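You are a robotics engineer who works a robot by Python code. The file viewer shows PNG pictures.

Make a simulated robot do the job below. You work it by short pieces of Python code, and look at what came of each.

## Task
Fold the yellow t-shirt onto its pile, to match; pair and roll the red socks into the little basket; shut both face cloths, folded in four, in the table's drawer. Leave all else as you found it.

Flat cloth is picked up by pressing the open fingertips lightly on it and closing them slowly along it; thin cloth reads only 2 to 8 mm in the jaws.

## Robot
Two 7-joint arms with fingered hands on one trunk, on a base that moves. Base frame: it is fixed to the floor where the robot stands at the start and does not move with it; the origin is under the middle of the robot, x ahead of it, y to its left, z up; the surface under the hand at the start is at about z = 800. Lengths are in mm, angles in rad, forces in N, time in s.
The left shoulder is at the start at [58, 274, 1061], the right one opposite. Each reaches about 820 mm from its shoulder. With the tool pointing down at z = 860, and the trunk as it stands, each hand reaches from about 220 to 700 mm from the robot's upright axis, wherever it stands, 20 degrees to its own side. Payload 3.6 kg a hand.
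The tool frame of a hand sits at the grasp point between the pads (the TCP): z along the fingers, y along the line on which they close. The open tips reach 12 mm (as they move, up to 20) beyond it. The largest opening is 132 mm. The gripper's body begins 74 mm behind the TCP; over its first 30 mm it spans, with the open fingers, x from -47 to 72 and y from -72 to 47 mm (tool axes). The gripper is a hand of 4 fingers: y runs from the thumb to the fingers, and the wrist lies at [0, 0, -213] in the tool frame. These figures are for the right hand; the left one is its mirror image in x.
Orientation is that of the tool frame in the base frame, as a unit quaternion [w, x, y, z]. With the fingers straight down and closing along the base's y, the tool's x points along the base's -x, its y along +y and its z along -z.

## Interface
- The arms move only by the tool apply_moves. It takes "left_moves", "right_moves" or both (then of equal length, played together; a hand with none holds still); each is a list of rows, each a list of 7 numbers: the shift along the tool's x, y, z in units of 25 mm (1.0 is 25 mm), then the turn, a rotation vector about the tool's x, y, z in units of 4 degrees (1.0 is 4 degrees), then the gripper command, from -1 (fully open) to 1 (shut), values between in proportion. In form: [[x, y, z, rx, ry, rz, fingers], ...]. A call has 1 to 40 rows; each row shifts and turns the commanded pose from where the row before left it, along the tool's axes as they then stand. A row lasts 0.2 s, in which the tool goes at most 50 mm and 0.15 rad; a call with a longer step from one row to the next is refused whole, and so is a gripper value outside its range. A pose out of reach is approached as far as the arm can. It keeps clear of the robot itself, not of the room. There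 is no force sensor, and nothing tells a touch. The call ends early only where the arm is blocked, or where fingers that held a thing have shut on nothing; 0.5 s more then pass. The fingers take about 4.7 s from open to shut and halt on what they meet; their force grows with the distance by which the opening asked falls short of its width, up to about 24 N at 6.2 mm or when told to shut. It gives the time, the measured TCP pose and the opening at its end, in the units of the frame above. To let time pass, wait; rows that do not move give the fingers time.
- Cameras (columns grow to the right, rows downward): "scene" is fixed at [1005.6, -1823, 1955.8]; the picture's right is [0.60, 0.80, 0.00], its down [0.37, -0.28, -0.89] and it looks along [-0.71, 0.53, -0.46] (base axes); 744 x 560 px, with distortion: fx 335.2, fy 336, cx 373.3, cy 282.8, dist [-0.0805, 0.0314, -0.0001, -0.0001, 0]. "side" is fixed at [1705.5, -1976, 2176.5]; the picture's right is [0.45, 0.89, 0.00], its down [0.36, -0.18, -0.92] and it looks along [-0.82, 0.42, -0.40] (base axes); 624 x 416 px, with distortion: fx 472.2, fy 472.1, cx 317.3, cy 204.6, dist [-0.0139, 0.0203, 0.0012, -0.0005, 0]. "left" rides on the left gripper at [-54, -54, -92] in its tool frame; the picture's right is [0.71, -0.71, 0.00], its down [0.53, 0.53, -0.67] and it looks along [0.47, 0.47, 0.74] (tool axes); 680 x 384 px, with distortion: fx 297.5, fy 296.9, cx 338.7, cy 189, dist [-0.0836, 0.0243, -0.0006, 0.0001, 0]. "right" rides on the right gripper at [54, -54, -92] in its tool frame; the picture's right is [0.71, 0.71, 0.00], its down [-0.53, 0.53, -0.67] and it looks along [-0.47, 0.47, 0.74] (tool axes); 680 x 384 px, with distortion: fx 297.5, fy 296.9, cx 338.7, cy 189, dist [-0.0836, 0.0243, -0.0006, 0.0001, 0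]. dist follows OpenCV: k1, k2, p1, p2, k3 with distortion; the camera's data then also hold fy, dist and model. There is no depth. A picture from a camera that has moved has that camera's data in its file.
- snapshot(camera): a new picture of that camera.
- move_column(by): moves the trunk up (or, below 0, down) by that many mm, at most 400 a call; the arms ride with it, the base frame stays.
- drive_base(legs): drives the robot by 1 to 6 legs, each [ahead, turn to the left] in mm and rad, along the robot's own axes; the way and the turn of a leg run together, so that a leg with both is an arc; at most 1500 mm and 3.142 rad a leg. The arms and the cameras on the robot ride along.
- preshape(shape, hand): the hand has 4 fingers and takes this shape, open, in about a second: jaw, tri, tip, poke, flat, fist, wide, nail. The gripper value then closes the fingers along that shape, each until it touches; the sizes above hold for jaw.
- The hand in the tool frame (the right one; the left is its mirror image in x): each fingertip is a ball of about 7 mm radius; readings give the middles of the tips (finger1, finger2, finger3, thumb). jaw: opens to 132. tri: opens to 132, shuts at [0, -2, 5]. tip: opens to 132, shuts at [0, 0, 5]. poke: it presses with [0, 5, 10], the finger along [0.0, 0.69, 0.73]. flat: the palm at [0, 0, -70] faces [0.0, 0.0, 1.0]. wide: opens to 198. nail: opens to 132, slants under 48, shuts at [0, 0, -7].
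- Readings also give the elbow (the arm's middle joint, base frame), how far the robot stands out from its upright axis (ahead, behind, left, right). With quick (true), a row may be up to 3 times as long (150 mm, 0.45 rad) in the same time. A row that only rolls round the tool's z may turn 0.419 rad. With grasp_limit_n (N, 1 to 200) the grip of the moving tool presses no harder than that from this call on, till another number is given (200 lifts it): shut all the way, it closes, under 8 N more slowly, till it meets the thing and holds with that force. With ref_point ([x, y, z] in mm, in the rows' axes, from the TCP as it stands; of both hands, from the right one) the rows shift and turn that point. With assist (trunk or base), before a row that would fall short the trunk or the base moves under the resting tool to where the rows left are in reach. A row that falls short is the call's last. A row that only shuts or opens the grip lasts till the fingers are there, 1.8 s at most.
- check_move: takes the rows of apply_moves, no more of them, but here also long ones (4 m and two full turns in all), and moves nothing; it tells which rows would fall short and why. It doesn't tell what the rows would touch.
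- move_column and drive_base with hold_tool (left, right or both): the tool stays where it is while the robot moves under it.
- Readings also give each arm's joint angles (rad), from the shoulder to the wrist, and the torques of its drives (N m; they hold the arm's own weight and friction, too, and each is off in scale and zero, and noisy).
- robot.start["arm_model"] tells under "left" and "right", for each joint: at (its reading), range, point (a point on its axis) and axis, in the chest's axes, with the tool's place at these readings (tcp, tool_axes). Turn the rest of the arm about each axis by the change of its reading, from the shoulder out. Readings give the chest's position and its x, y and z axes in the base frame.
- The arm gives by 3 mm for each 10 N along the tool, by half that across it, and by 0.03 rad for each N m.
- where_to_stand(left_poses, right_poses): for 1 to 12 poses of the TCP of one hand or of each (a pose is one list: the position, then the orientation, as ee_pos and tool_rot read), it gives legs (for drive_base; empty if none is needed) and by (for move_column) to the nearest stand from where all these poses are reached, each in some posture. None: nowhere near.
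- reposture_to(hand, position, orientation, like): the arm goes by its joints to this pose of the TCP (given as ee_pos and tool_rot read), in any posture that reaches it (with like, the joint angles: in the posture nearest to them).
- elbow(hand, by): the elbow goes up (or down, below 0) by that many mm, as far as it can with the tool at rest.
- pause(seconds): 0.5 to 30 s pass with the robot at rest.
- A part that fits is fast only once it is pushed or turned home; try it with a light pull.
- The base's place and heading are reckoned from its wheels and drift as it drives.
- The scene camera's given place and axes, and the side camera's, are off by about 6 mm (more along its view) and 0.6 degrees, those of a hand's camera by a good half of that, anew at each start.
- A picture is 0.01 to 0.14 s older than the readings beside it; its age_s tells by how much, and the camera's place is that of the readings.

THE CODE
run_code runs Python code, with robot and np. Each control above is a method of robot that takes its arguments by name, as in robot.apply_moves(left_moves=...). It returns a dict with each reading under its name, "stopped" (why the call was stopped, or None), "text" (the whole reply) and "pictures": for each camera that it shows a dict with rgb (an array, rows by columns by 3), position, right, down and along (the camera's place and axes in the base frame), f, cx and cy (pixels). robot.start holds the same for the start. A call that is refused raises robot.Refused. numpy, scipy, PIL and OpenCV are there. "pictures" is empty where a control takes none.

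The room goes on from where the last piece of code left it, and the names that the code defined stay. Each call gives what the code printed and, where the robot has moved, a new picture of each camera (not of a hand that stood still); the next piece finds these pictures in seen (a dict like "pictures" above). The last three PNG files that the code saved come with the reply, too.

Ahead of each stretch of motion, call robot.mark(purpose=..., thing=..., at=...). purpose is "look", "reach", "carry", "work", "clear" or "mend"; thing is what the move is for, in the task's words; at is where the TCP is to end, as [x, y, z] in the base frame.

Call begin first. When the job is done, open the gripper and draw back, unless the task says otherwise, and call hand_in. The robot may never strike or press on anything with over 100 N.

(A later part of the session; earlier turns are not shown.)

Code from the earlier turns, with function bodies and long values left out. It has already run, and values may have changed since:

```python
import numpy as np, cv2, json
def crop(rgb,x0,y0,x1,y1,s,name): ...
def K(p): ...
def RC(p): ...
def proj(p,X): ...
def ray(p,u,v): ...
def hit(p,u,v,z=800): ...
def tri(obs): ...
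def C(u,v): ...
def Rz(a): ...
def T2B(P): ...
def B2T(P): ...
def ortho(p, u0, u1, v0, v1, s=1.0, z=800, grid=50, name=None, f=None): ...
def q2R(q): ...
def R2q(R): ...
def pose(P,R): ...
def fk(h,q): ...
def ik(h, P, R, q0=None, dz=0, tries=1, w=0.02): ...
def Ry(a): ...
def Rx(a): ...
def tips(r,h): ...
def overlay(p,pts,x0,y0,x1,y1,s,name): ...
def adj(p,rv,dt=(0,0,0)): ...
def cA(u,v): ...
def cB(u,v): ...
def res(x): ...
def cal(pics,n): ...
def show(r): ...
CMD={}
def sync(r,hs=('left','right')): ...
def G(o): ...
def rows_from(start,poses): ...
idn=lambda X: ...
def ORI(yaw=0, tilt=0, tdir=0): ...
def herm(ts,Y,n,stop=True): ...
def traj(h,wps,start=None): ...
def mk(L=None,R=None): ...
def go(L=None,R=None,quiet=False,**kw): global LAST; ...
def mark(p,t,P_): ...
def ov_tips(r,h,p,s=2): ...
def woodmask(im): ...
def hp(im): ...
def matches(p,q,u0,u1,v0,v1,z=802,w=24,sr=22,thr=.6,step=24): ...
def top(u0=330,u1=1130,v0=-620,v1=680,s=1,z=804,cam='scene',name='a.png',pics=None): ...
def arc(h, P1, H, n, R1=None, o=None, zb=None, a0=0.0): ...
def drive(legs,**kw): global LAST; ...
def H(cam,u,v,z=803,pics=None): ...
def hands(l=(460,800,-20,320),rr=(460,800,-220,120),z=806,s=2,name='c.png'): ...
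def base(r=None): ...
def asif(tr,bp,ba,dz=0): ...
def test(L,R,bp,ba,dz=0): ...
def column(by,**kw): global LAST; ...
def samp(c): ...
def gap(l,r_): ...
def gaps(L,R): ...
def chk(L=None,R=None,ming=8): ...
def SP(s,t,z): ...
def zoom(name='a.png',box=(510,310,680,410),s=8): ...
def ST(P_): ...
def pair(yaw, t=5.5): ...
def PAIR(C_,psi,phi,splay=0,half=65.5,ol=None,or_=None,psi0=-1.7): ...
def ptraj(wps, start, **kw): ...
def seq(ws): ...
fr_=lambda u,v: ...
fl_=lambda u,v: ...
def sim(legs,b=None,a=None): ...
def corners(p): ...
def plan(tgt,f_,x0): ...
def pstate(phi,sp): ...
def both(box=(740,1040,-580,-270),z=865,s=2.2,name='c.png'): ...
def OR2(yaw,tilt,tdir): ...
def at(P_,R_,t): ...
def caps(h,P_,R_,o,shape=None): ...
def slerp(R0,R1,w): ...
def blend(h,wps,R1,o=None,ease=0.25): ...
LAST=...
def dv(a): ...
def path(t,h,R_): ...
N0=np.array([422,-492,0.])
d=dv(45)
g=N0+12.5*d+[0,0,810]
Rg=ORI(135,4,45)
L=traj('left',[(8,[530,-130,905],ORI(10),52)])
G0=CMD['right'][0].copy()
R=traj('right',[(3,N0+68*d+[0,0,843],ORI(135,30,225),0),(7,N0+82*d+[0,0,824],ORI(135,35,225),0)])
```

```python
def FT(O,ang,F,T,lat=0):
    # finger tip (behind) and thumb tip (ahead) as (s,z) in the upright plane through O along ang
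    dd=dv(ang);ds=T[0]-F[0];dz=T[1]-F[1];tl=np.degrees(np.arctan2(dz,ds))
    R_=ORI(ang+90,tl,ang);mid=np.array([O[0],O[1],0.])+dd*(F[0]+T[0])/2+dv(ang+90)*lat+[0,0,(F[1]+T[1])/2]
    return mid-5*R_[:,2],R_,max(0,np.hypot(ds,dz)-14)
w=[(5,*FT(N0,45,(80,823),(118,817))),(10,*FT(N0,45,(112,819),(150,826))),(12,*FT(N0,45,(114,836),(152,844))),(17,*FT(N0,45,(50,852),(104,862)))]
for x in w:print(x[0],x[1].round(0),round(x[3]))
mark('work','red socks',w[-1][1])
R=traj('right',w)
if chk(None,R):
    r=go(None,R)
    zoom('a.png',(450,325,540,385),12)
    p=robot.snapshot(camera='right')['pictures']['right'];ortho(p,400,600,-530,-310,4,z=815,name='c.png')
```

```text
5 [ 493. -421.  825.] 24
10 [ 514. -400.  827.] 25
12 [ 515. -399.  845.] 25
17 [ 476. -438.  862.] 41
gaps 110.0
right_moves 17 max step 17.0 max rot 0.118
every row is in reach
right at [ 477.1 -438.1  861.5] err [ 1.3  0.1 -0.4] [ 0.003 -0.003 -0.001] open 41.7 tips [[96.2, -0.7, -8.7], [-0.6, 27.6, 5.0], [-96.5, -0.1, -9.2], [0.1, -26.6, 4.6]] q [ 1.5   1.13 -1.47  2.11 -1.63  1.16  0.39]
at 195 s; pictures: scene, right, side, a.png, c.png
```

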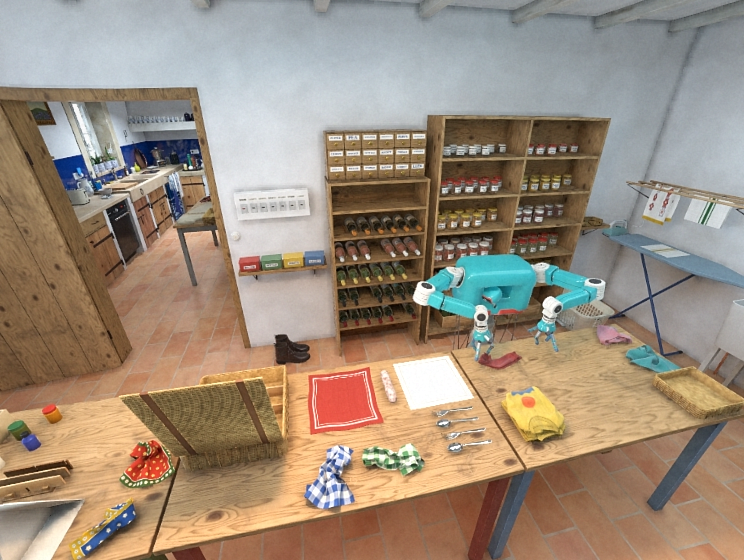

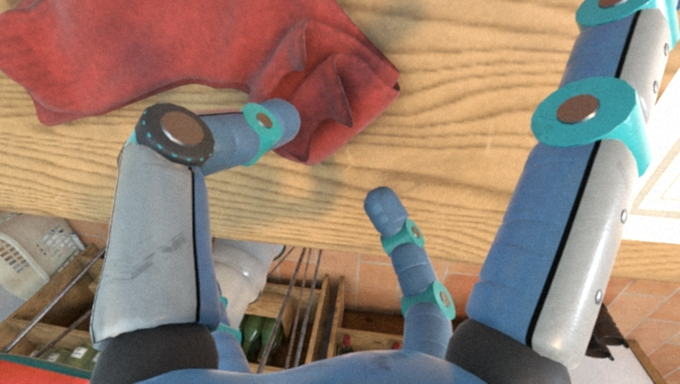

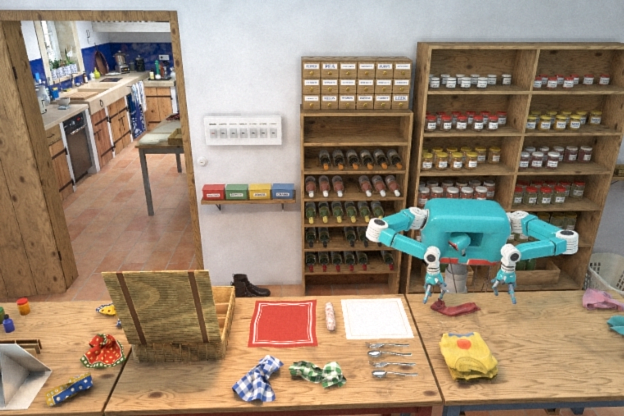

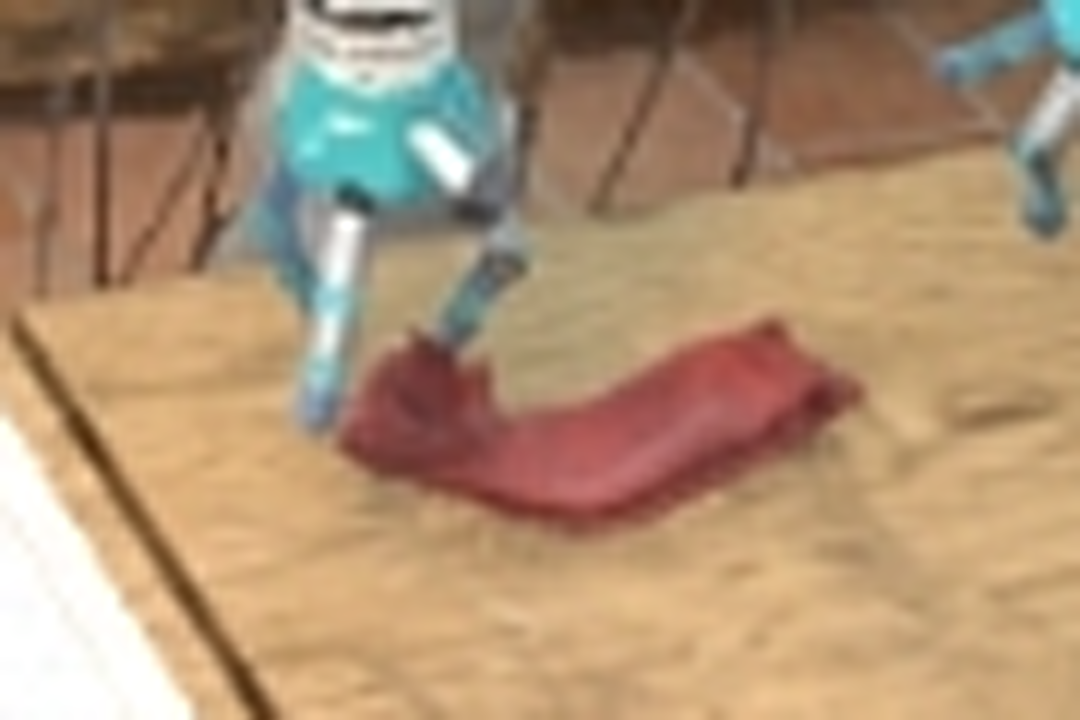

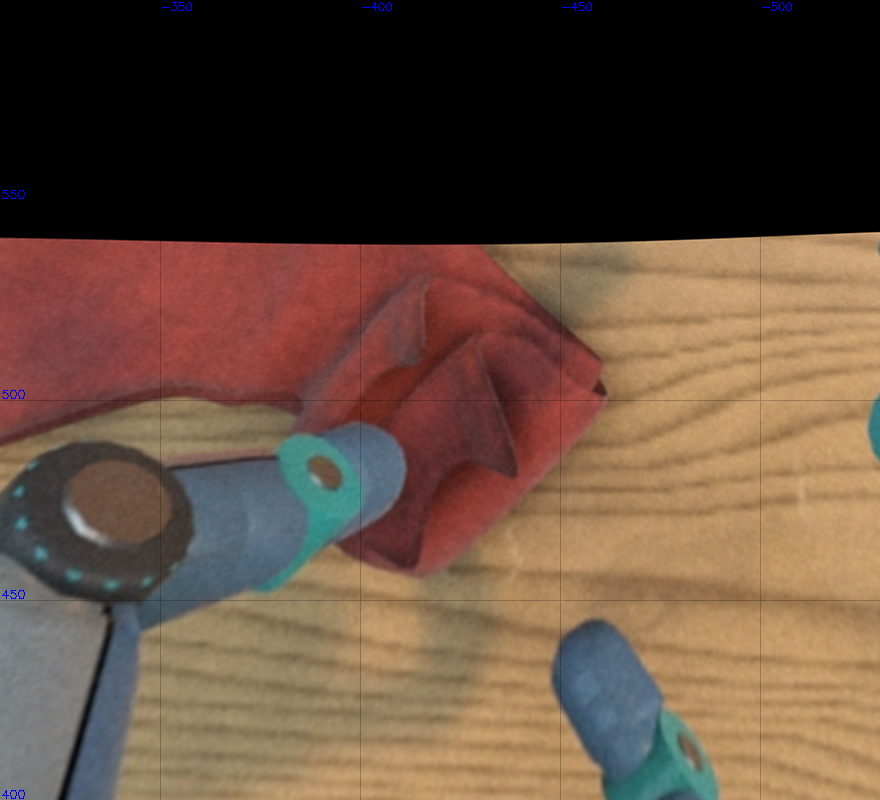

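```python
w=[(4,*FT(N0,45,(62,820),(108,838))),(7,*FT(N0,45,(65,806),(109,817))),(14,*FT(N0,45,(92,808),(105,812))),]
w=[list(x) for x in w];w[-1][3]=0;w.append([15,None,None,0])
for x in w[:-1]:print(x[0],x[1].round(0),round(x[3]))
mark('reach','red socks',w[-2][1])
R=traj('right',w)
if chk(None,R):
    r=go(None,R)
    zoom('a.png',(450,325,540,385),12)
```

```text
4 [ 481. -433.  834.] 35
7 [ 483. -431.  816.] 31
14 [ 491. -423.  815.] 0
gaps 212.0
right_moves 15 max step 9.6 max rot 0.065
every row is in reach
right at [ 492.  -423.4  814.5] err [ 1.4  0.  -0.3] [-0.003  0.004  0.003] open 16.2 tips [[75.5, -0.2, 3.9], [0.6, 7.2, 1.0], [-76.1, 0.6, 4.3], [-0.1, -9.4, 2.2]] q [ 1.39  1.07 -1.51  2.08 -1.82  1.    0.43]
at 199 s; pictures: scene, right, side, a.png
```

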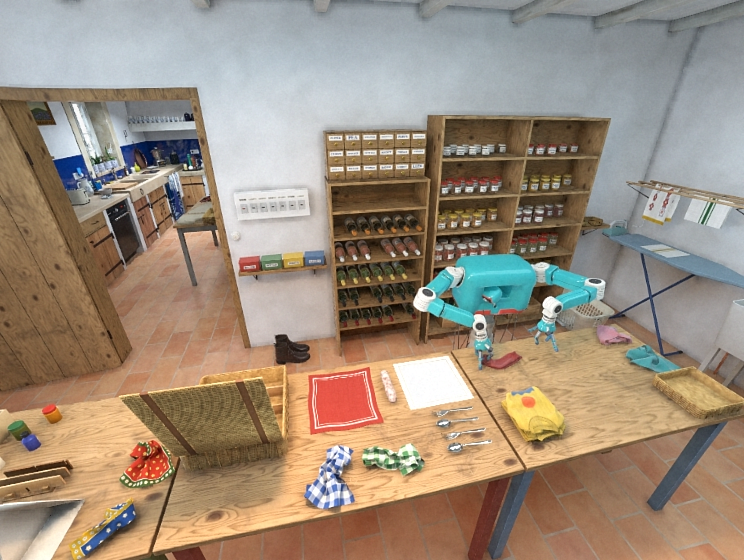

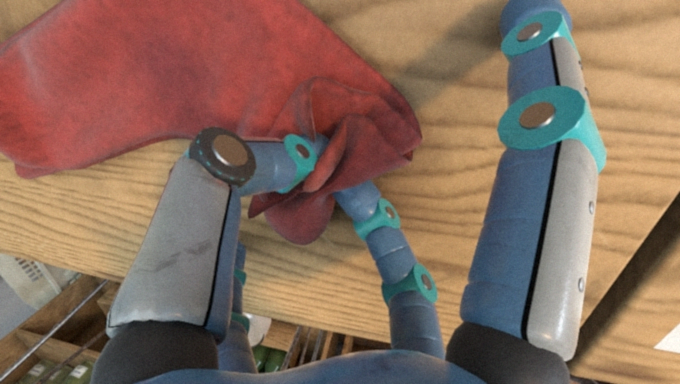

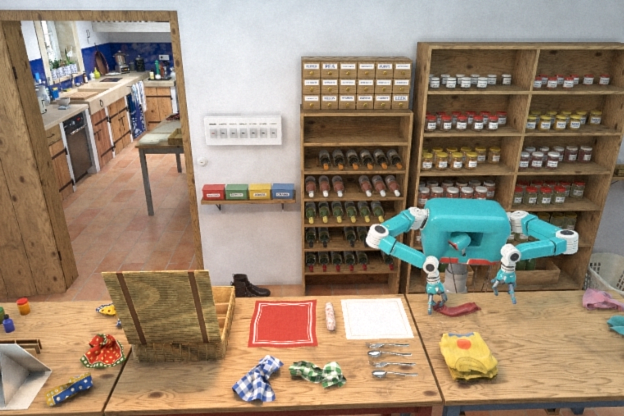

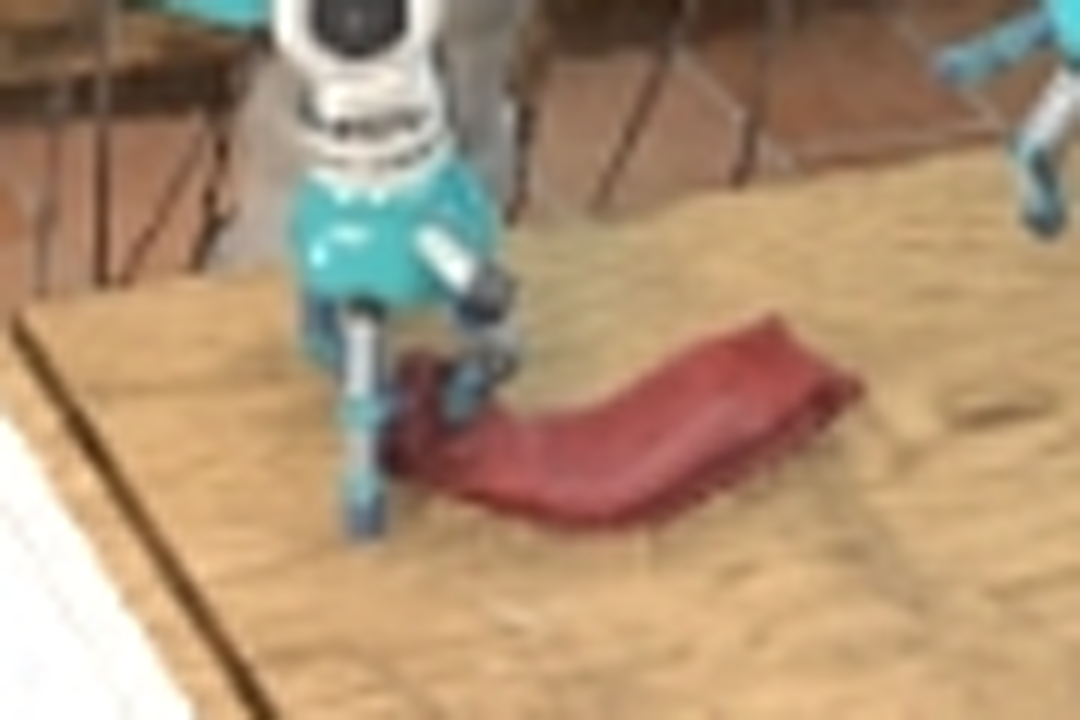

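```python
print(LAST['time'],B2T(LAST['right_ee_pos']).round(1),CMD['right'][0].round(1),CMD['right'][2],LAST['right_opening'])
p=robot.snapshot(camera='right')
print(p.get('time'),B2T(p['right_ee_pos']).round(1) if 'right_ee_pos' in p else None)
p=p['pictures']['right'];crop(p['rgb'],100,20,460,270,3.4,'b.png')
top(400,640,-520,-190,3,810,name='a.png')
```

```text
198.7 [ 492.  -423.4  814.5] [ 490.6 -423.4  814.8] 0.0 16.2
None None
at 201 s; pictures: b.png, a.png
```

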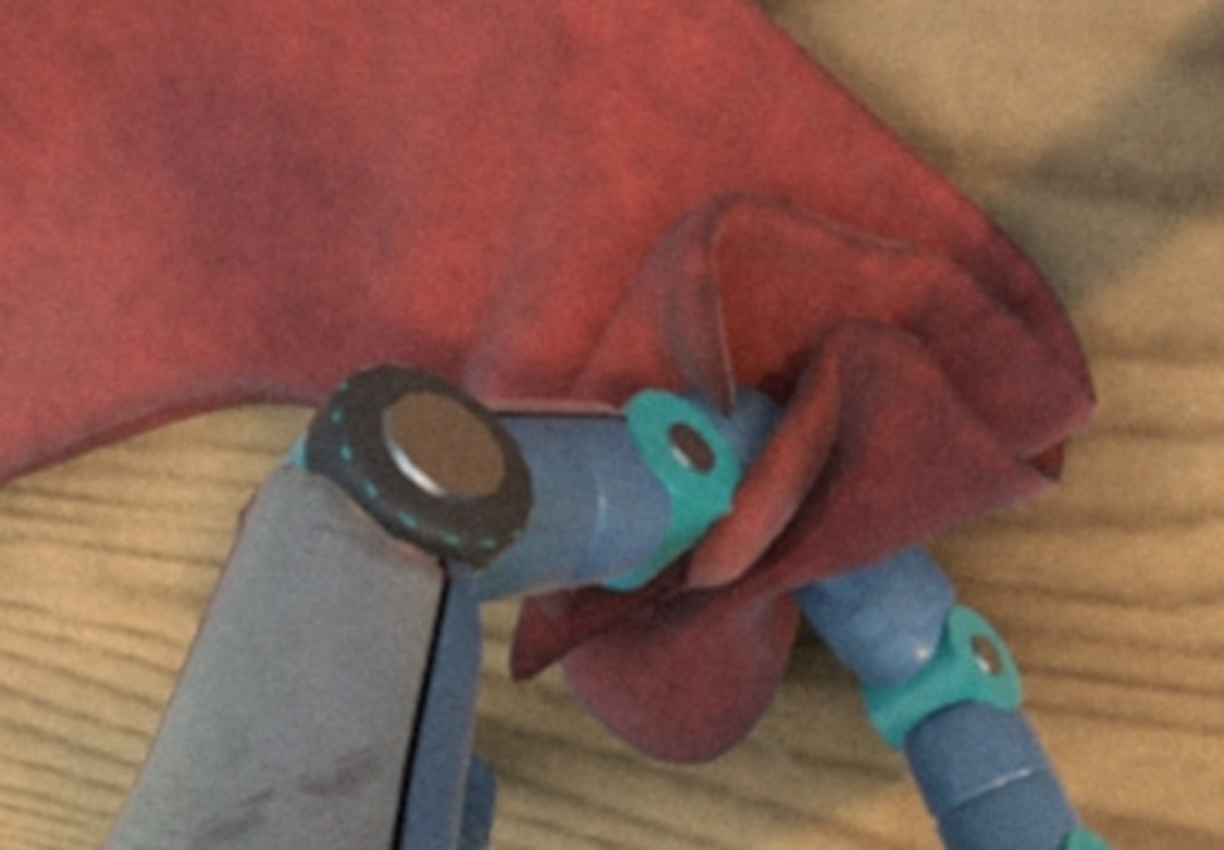

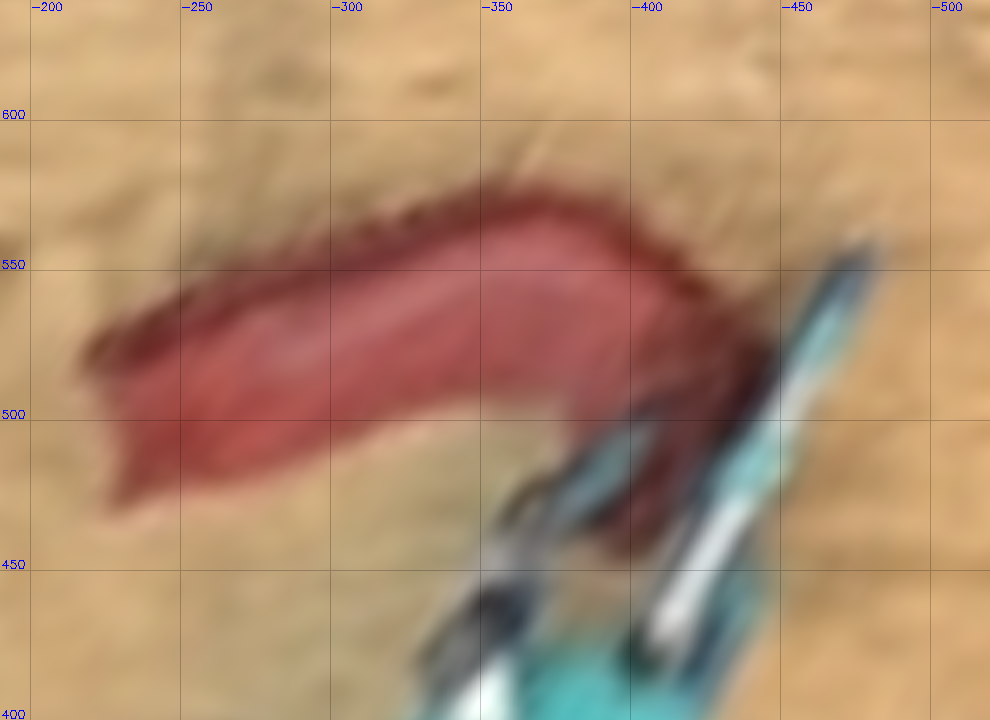

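```python
mark('work','red socks',[533,-366,828])
R=traj('right',[(4,[501,-413,838],ORI(140,8,230)),(8,[520,-391,846],ORI(155,24,245)),(13,[533,-366,828],ORI(168,36,258))])
L=traj('left',[(10,[535,-20,915])])
if chk(L,R):
    r=go(L,R)
    zoom('a.png',(450,325,540,385),12)
```

```text
gaps 114.0
left_moves 13 max step 16.4 max rot 0.0
right_moves 13 max step 9.1 max rot 0.148
every row is in reach
left at [535.9 -19.6 914.6] err [ 0.9  0.4 -0.4] [ 0.001  0.002 -0.004] open 51.8 tips [[-89.6, 0.1, -4.8], [0.5, 32.4, 5.1], [90.0, -0.1, -3.7], [0.6, -31.9, 5.2]] q [ 1.52  1.16 -1.33  2.02 -1.44  1.47 -0.09]
right at [ 533.8 -366.1  828.2] err [ 0.8 -0.1  0.2] [ 0.003 -0.003  0.002] open 14.6 tips [[74.5, 0.4, 4.3], [0.7, 9.1, 2.1], [-76.1, 0.6, 4.3], [0.1, -7.8, 1.7]] q [ 1.68  0.27 -1.71  1.25 -1.52  1.78 -0.22]
at 204 s; pictures: scene, right, left, side, a.png
```

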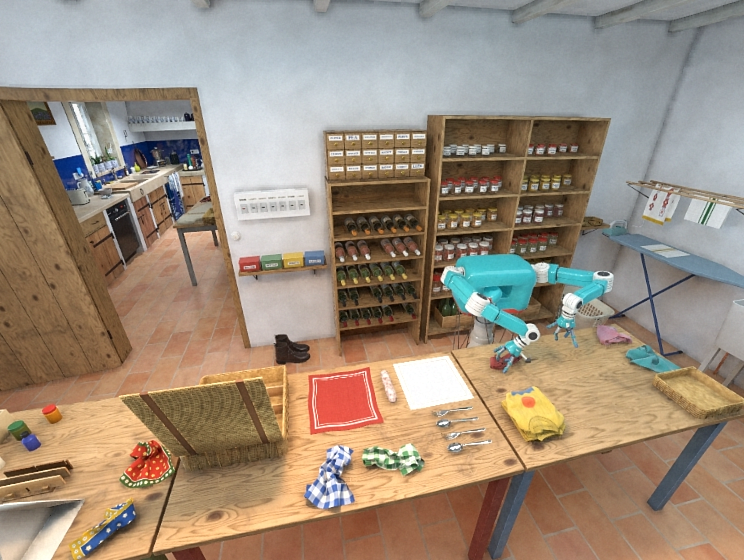

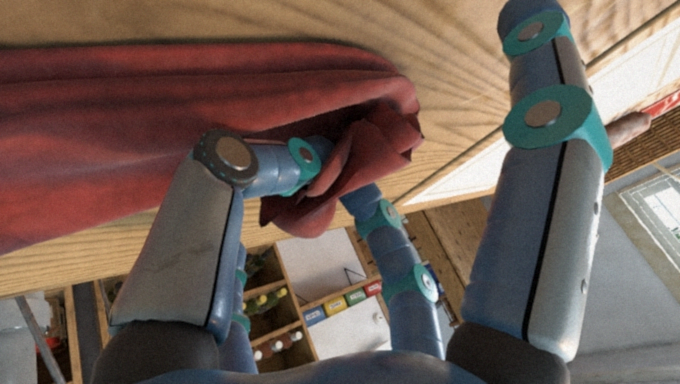

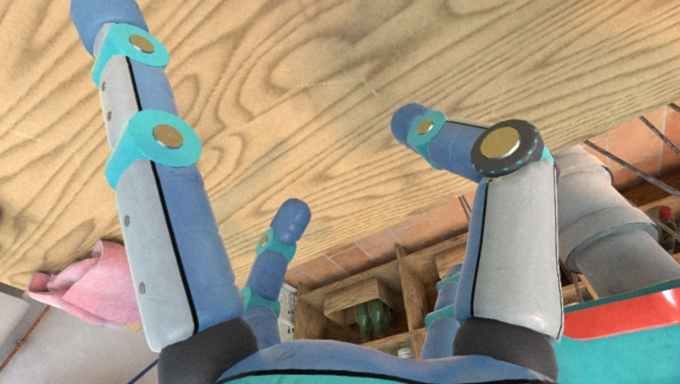

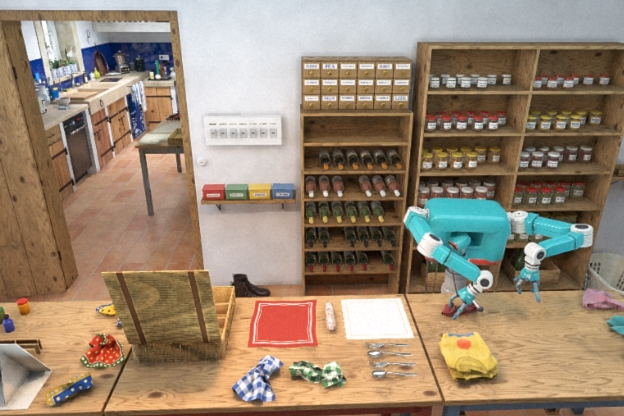

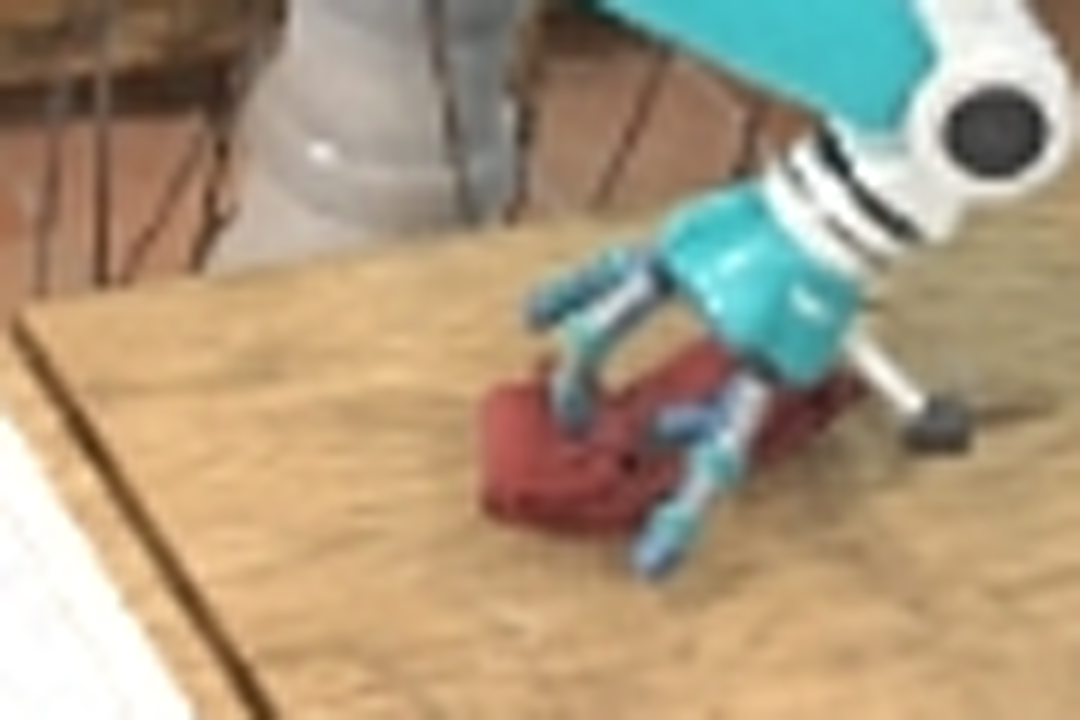

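```python
O=np.array([533,-366,0.])
w=[(6,*FT(O,80,(-4,828),(40,819))),(9,*FT(O,82,(6,824),(52,826))),(11,*FT(O,84,(6,842),(54,848))),(16,*FT(O,88,(-58,858),(0,870)))]
for x in w:print(x[0],x[1].round(0),round(x[3]))
mark('work','red socks',w[-1][1])
R=traj('right',w)
if chk(None,R):
    r=go(None,R)
    zoom('a.png',(450,325,540,385),12)
    p=robot.snapshot(camera='right')['pictures']['right'];ortho(p,440,620,-460,-200,4,z=818,name='c.png')
    top(400,640,-520,-190,3,815,name='b.png')
```

```text
6 [ 536. -347.  828.] 31
9 [ 537. -337.  830.] 32
11 [ 536. -337.  850.] 34
16 [ 532. -396.  869.] 45
gaps 117.0
right_moves 16 max step 18.1 max rot 0.094
every row is in reach
right at [ 533.4 -395.9  868.8] err [ 1.5  0.1 -0.1] [ 0.002 -0.002 -0.002] open 44.2 tips [[95.2, -0.7, -7.6], [0.2, 29.0, 5.4], [-96.7, -0.3, -10.1], [-0.4, -29.0, 5.8]] q [ 1.48  0.91 -1.37  1.75 -1.43  1.26 -0.55]
at 207 s; pictures: scene, right, side, a.png, c.png, b.png
```

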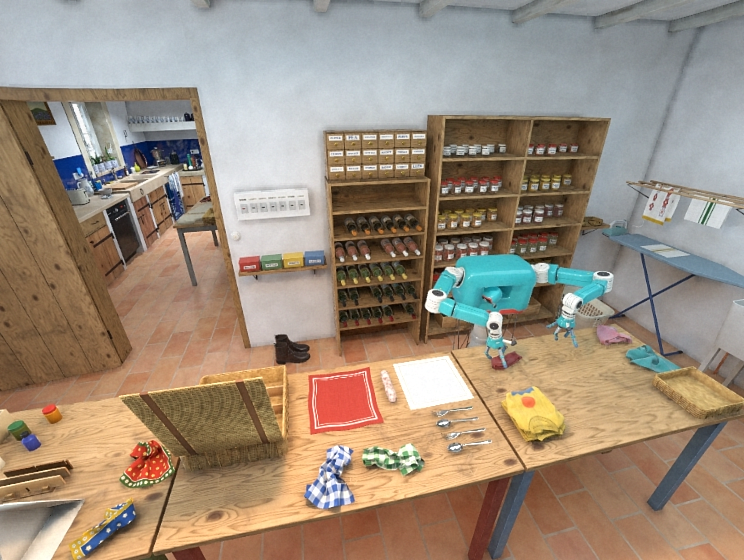

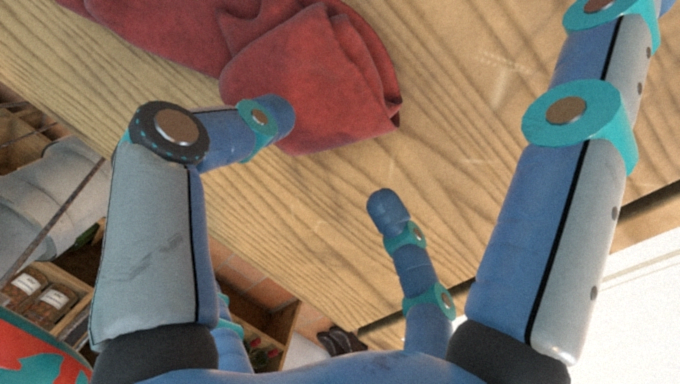

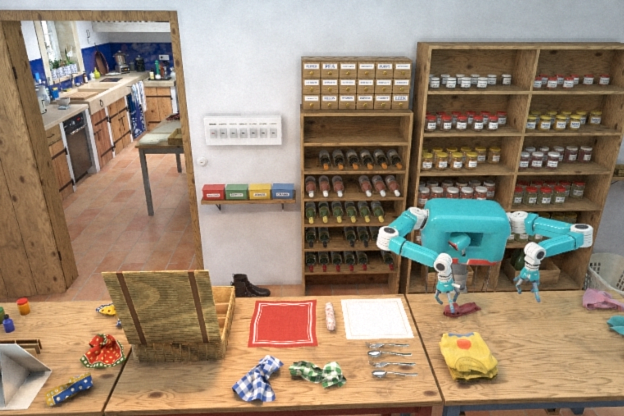

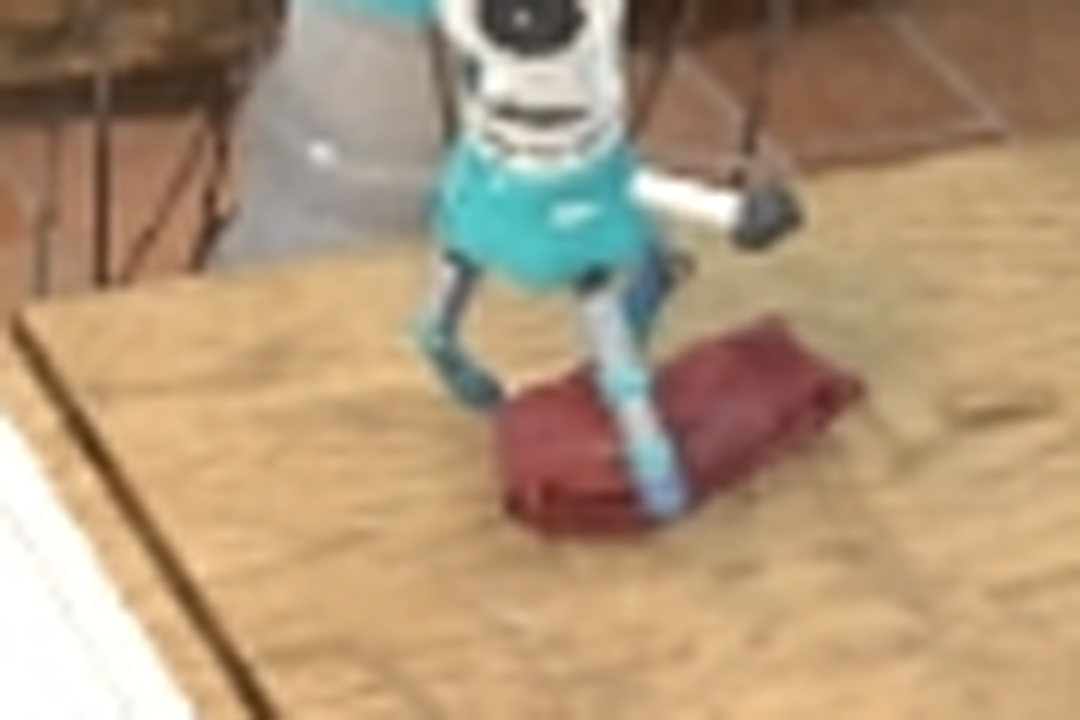

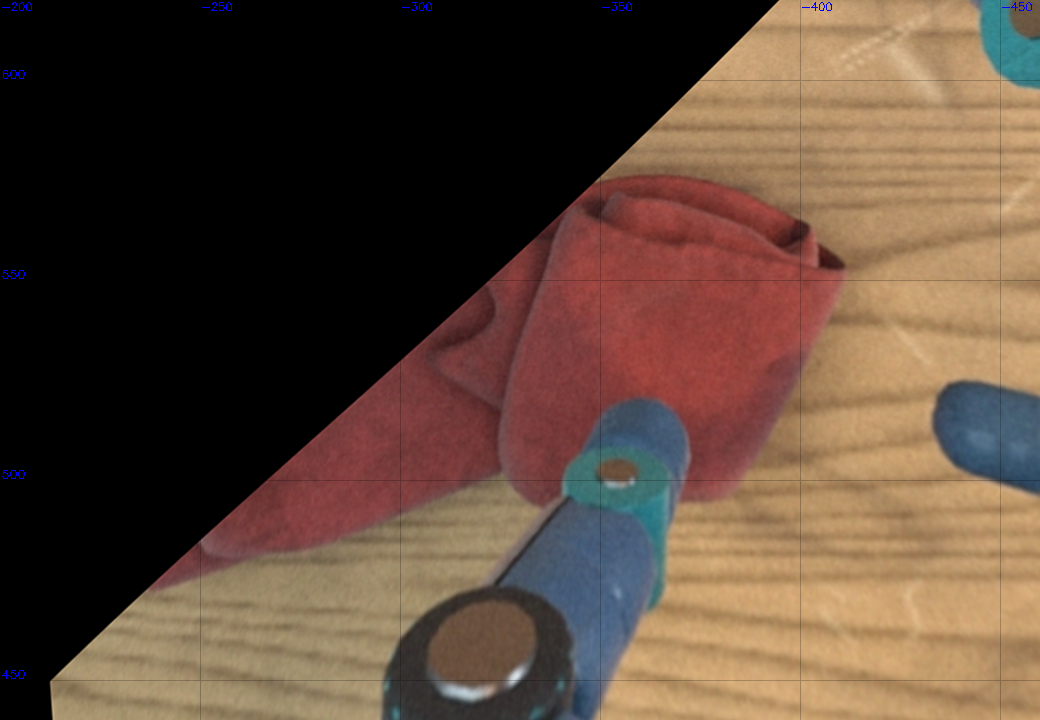

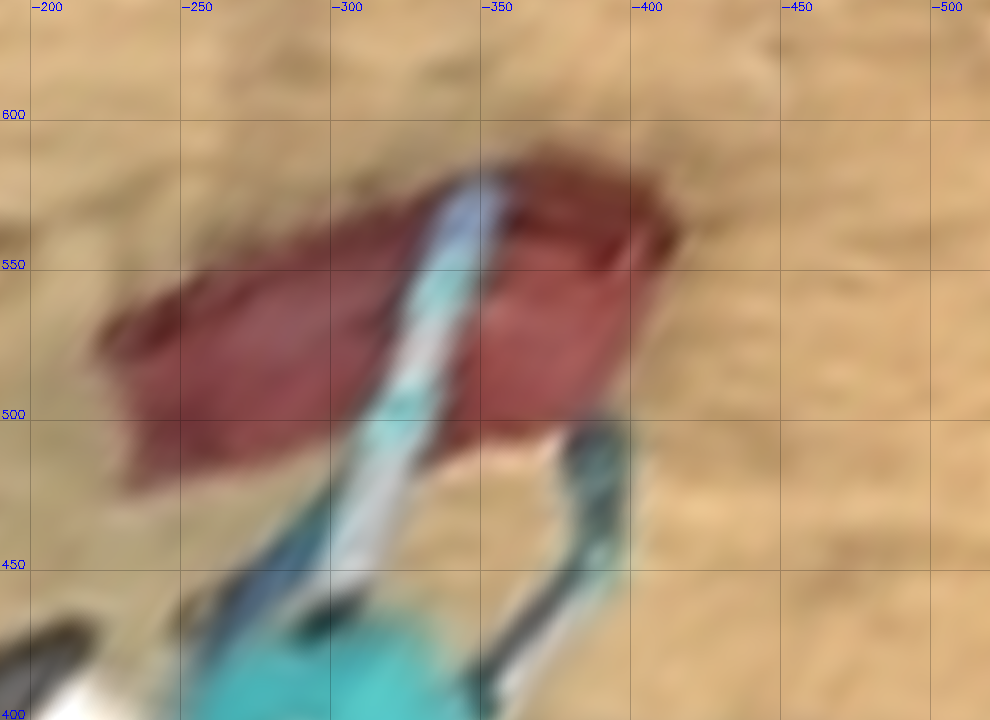

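```python
O=np.array([525,-398,0.])
w=[(4,*FT(O,74,(-19,824),(34,846))),(7,*FT(O,72,(-15,806.5),(37,821))),(16,*FT(O,72,(21,808),(34,813)))]
w=[list(x) for x in w];w[-1][3]=0;w.append([17,None,None,0])
for x in w[:-1]:print(x[0],x[1].round(0),round(x[3]))
mark('reach','red socks',w[-2][1])
R=traj('right',w)
if chk(None,R):
    r=go(None,R)
    zoom('a.png',(450,325,540,385),12)
    top(400,640,-520,-190,3,815,name='b.png')
```

```text
4 [ 527. -393.  840.] 43
7 [ 528. -389.  819.] 40
16 [ 533. -374.  815.] 0
gaps 261.0
right_moves 17 max step 9.9 max rot 0.105
every row is in reach
right at [ 533.8 -373.4  815.9] err [0.8 0.2 0.7] [ 0.003 -0.004  0.001] open 14.3 tips [[82.1, -0.2, 2.4], [-0.3, 6.1, 0.9], [-76.9, -0.4, 4.2], [0.2, -8.9, 3.1]] q [ 1.36  0.91 -1.41  1.81 -1.58  0.99 -0.24]
at 211 s; pictures: scene, right, side, a.png, b.png
```

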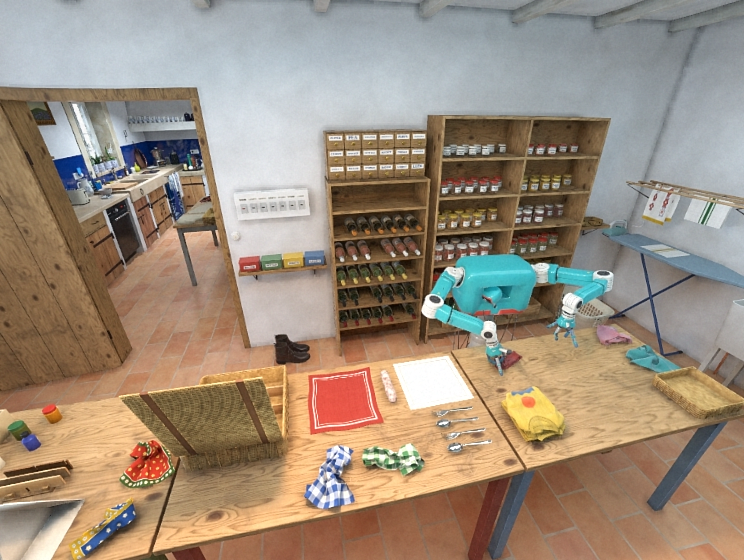

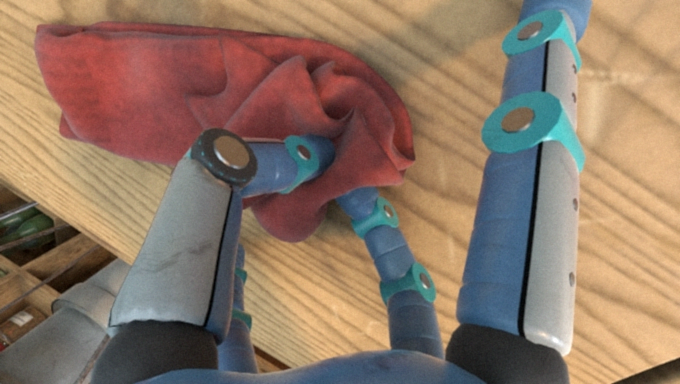

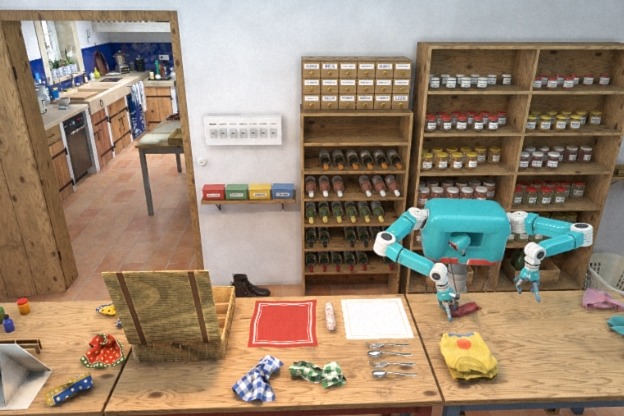

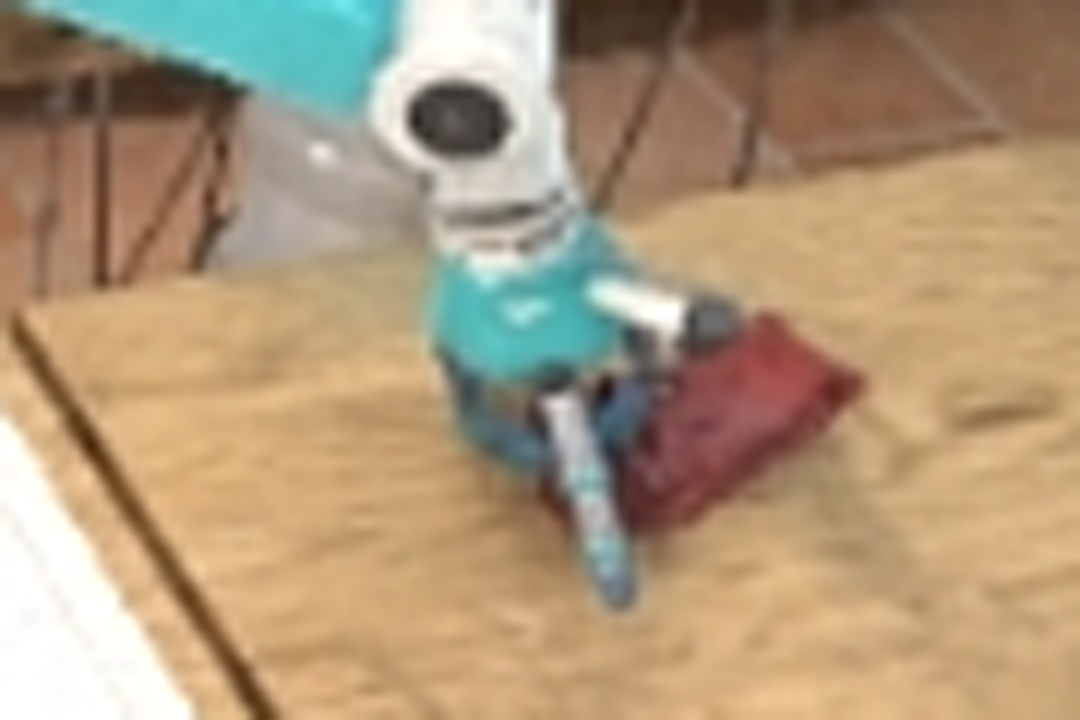

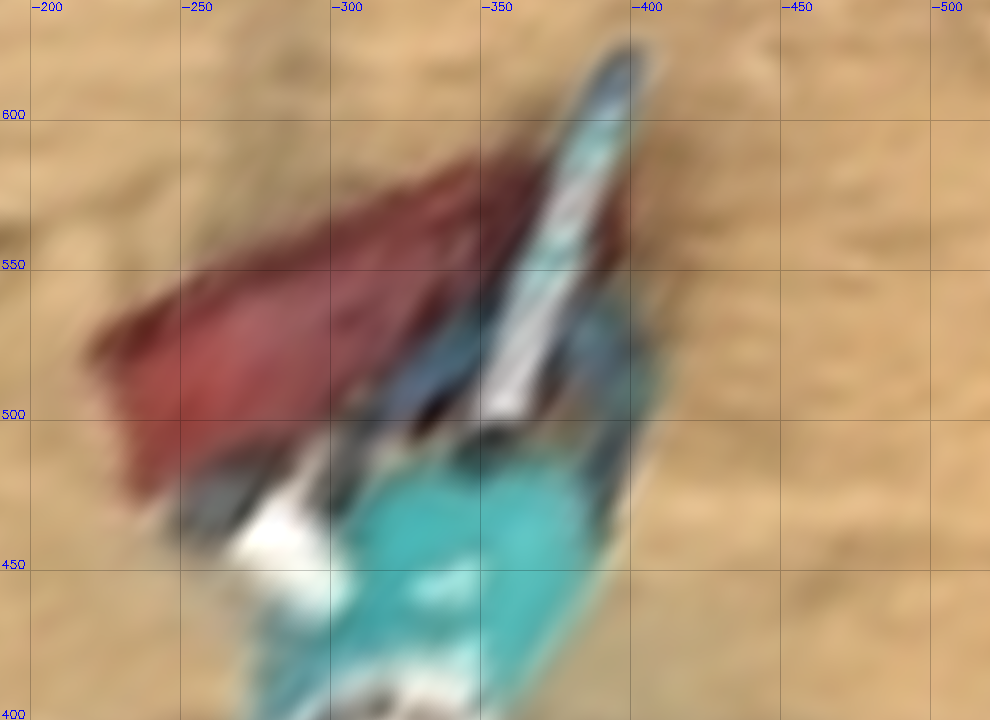

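```python
mark('work','red socks',[522,-290,832])
R=traj('right',[(4,[537,-357,844],ORI(168,4,258)),(8,[534,-324,856],ORI(180,21,270)),(13,[523,-290,833],ORI(192,36,282))])
if chk(None,R):
    r=go(None,R)
    zoom('a.png',(450,325,540,385),12)
```

```text
gaps [266, 251, 229, 210, 194, 171, 149, 130, 111, 89, 72, 61, 57]
right_moves 13 max step 11.1 max rot 0.149
every row is in reach
right at [ 524.7 -289.6  833.2] err [1.7 0.4 0.2] [ 0.003 -0.006 -0.001] open 13.2 tips [[82.9, 0.0, 0.9], [0.2, 7.7, 1.2], [-76.9, -0.4, 4.2], [0.4, -7.9, 3.1]] q [ 1.77  0.13 -1.71  1.33 -1.62  1.72 -0.39]
at 214 s; pictures: scene, right, side, a.png
```

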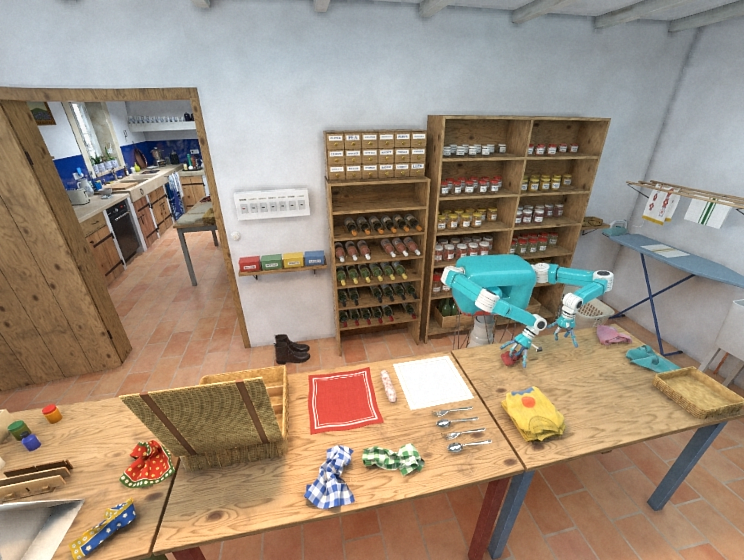

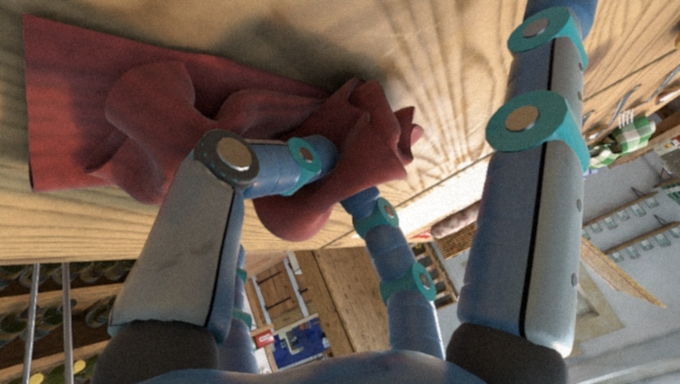

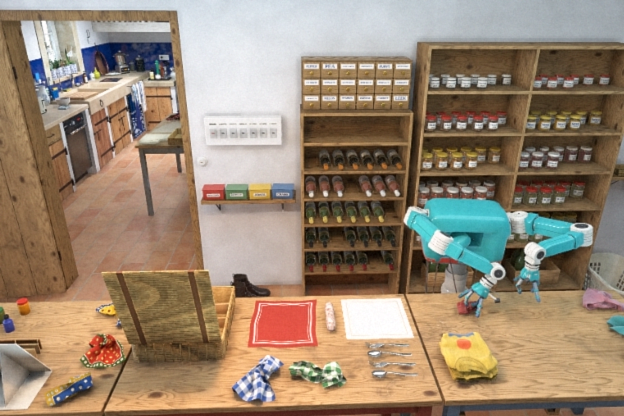

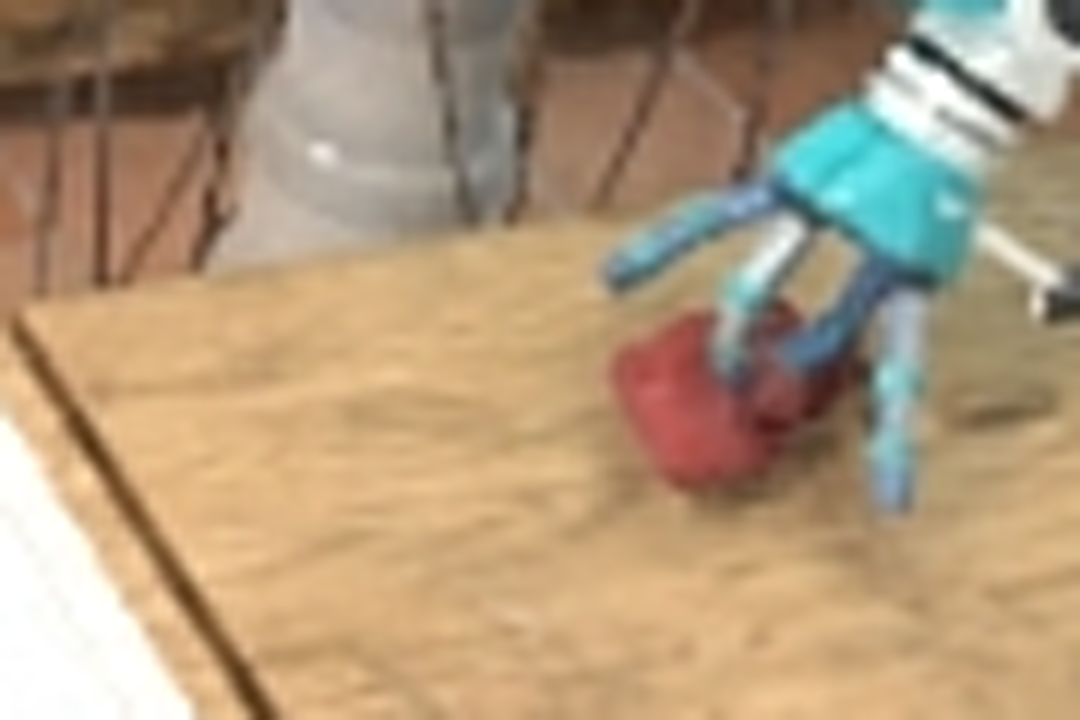

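```python
O=np.array([523,-290,0.])
w=[(6,*FT(O,103,(-4,832),(40,825))),(9,*FT(O,104,(3,827),(50,832))),(11,*FT(O,105,(3,846),(52,854))),(16,*FT(O,106,(-62,862),(0,876)))]
for x in w:print(x[0],x[1].round(0),round(x[3]))
mark('work','red socks',w[-1][1])
R=traj('right',w)
if chk(None,R):
    r=go(None,R)
    zoom('a.png',(450,325,540,385),12)
    p=robot.snapshot(camera='right')['pictures']['right'];ortho(p,440,620,-420,-160,4,z=820,name='c.png')
    top(400,640,-480,-150,3,815,name='b.png')
```

```text
6 [ 519. -272.  833.] 31
9 [ 517. -265.  834.] 33
11 [ 516. -264.  855.] 36
16 [ 532. -321.  874.] 50
gaps 60.0
right_moves 16 max step 17.9 max rot 0.103
every row is in reach
right at [ 533.2 -320.9  874.3] err [ 1.4 -0.   0.4] [-0.002 -0.004 -0.001] open 49.6 tips [[90.9, -0.1, -5.3], [0.4, 32.8, 4.4], [-95.2, -0.2, -8.0], [0.2, -31.7, 4.7]] q [ 1.52  0.7  -1.33  1.63 -1.41  1.33 -0.78]
at 217 s; pictures: scene, right, side, a.png, c.png, b.png
```

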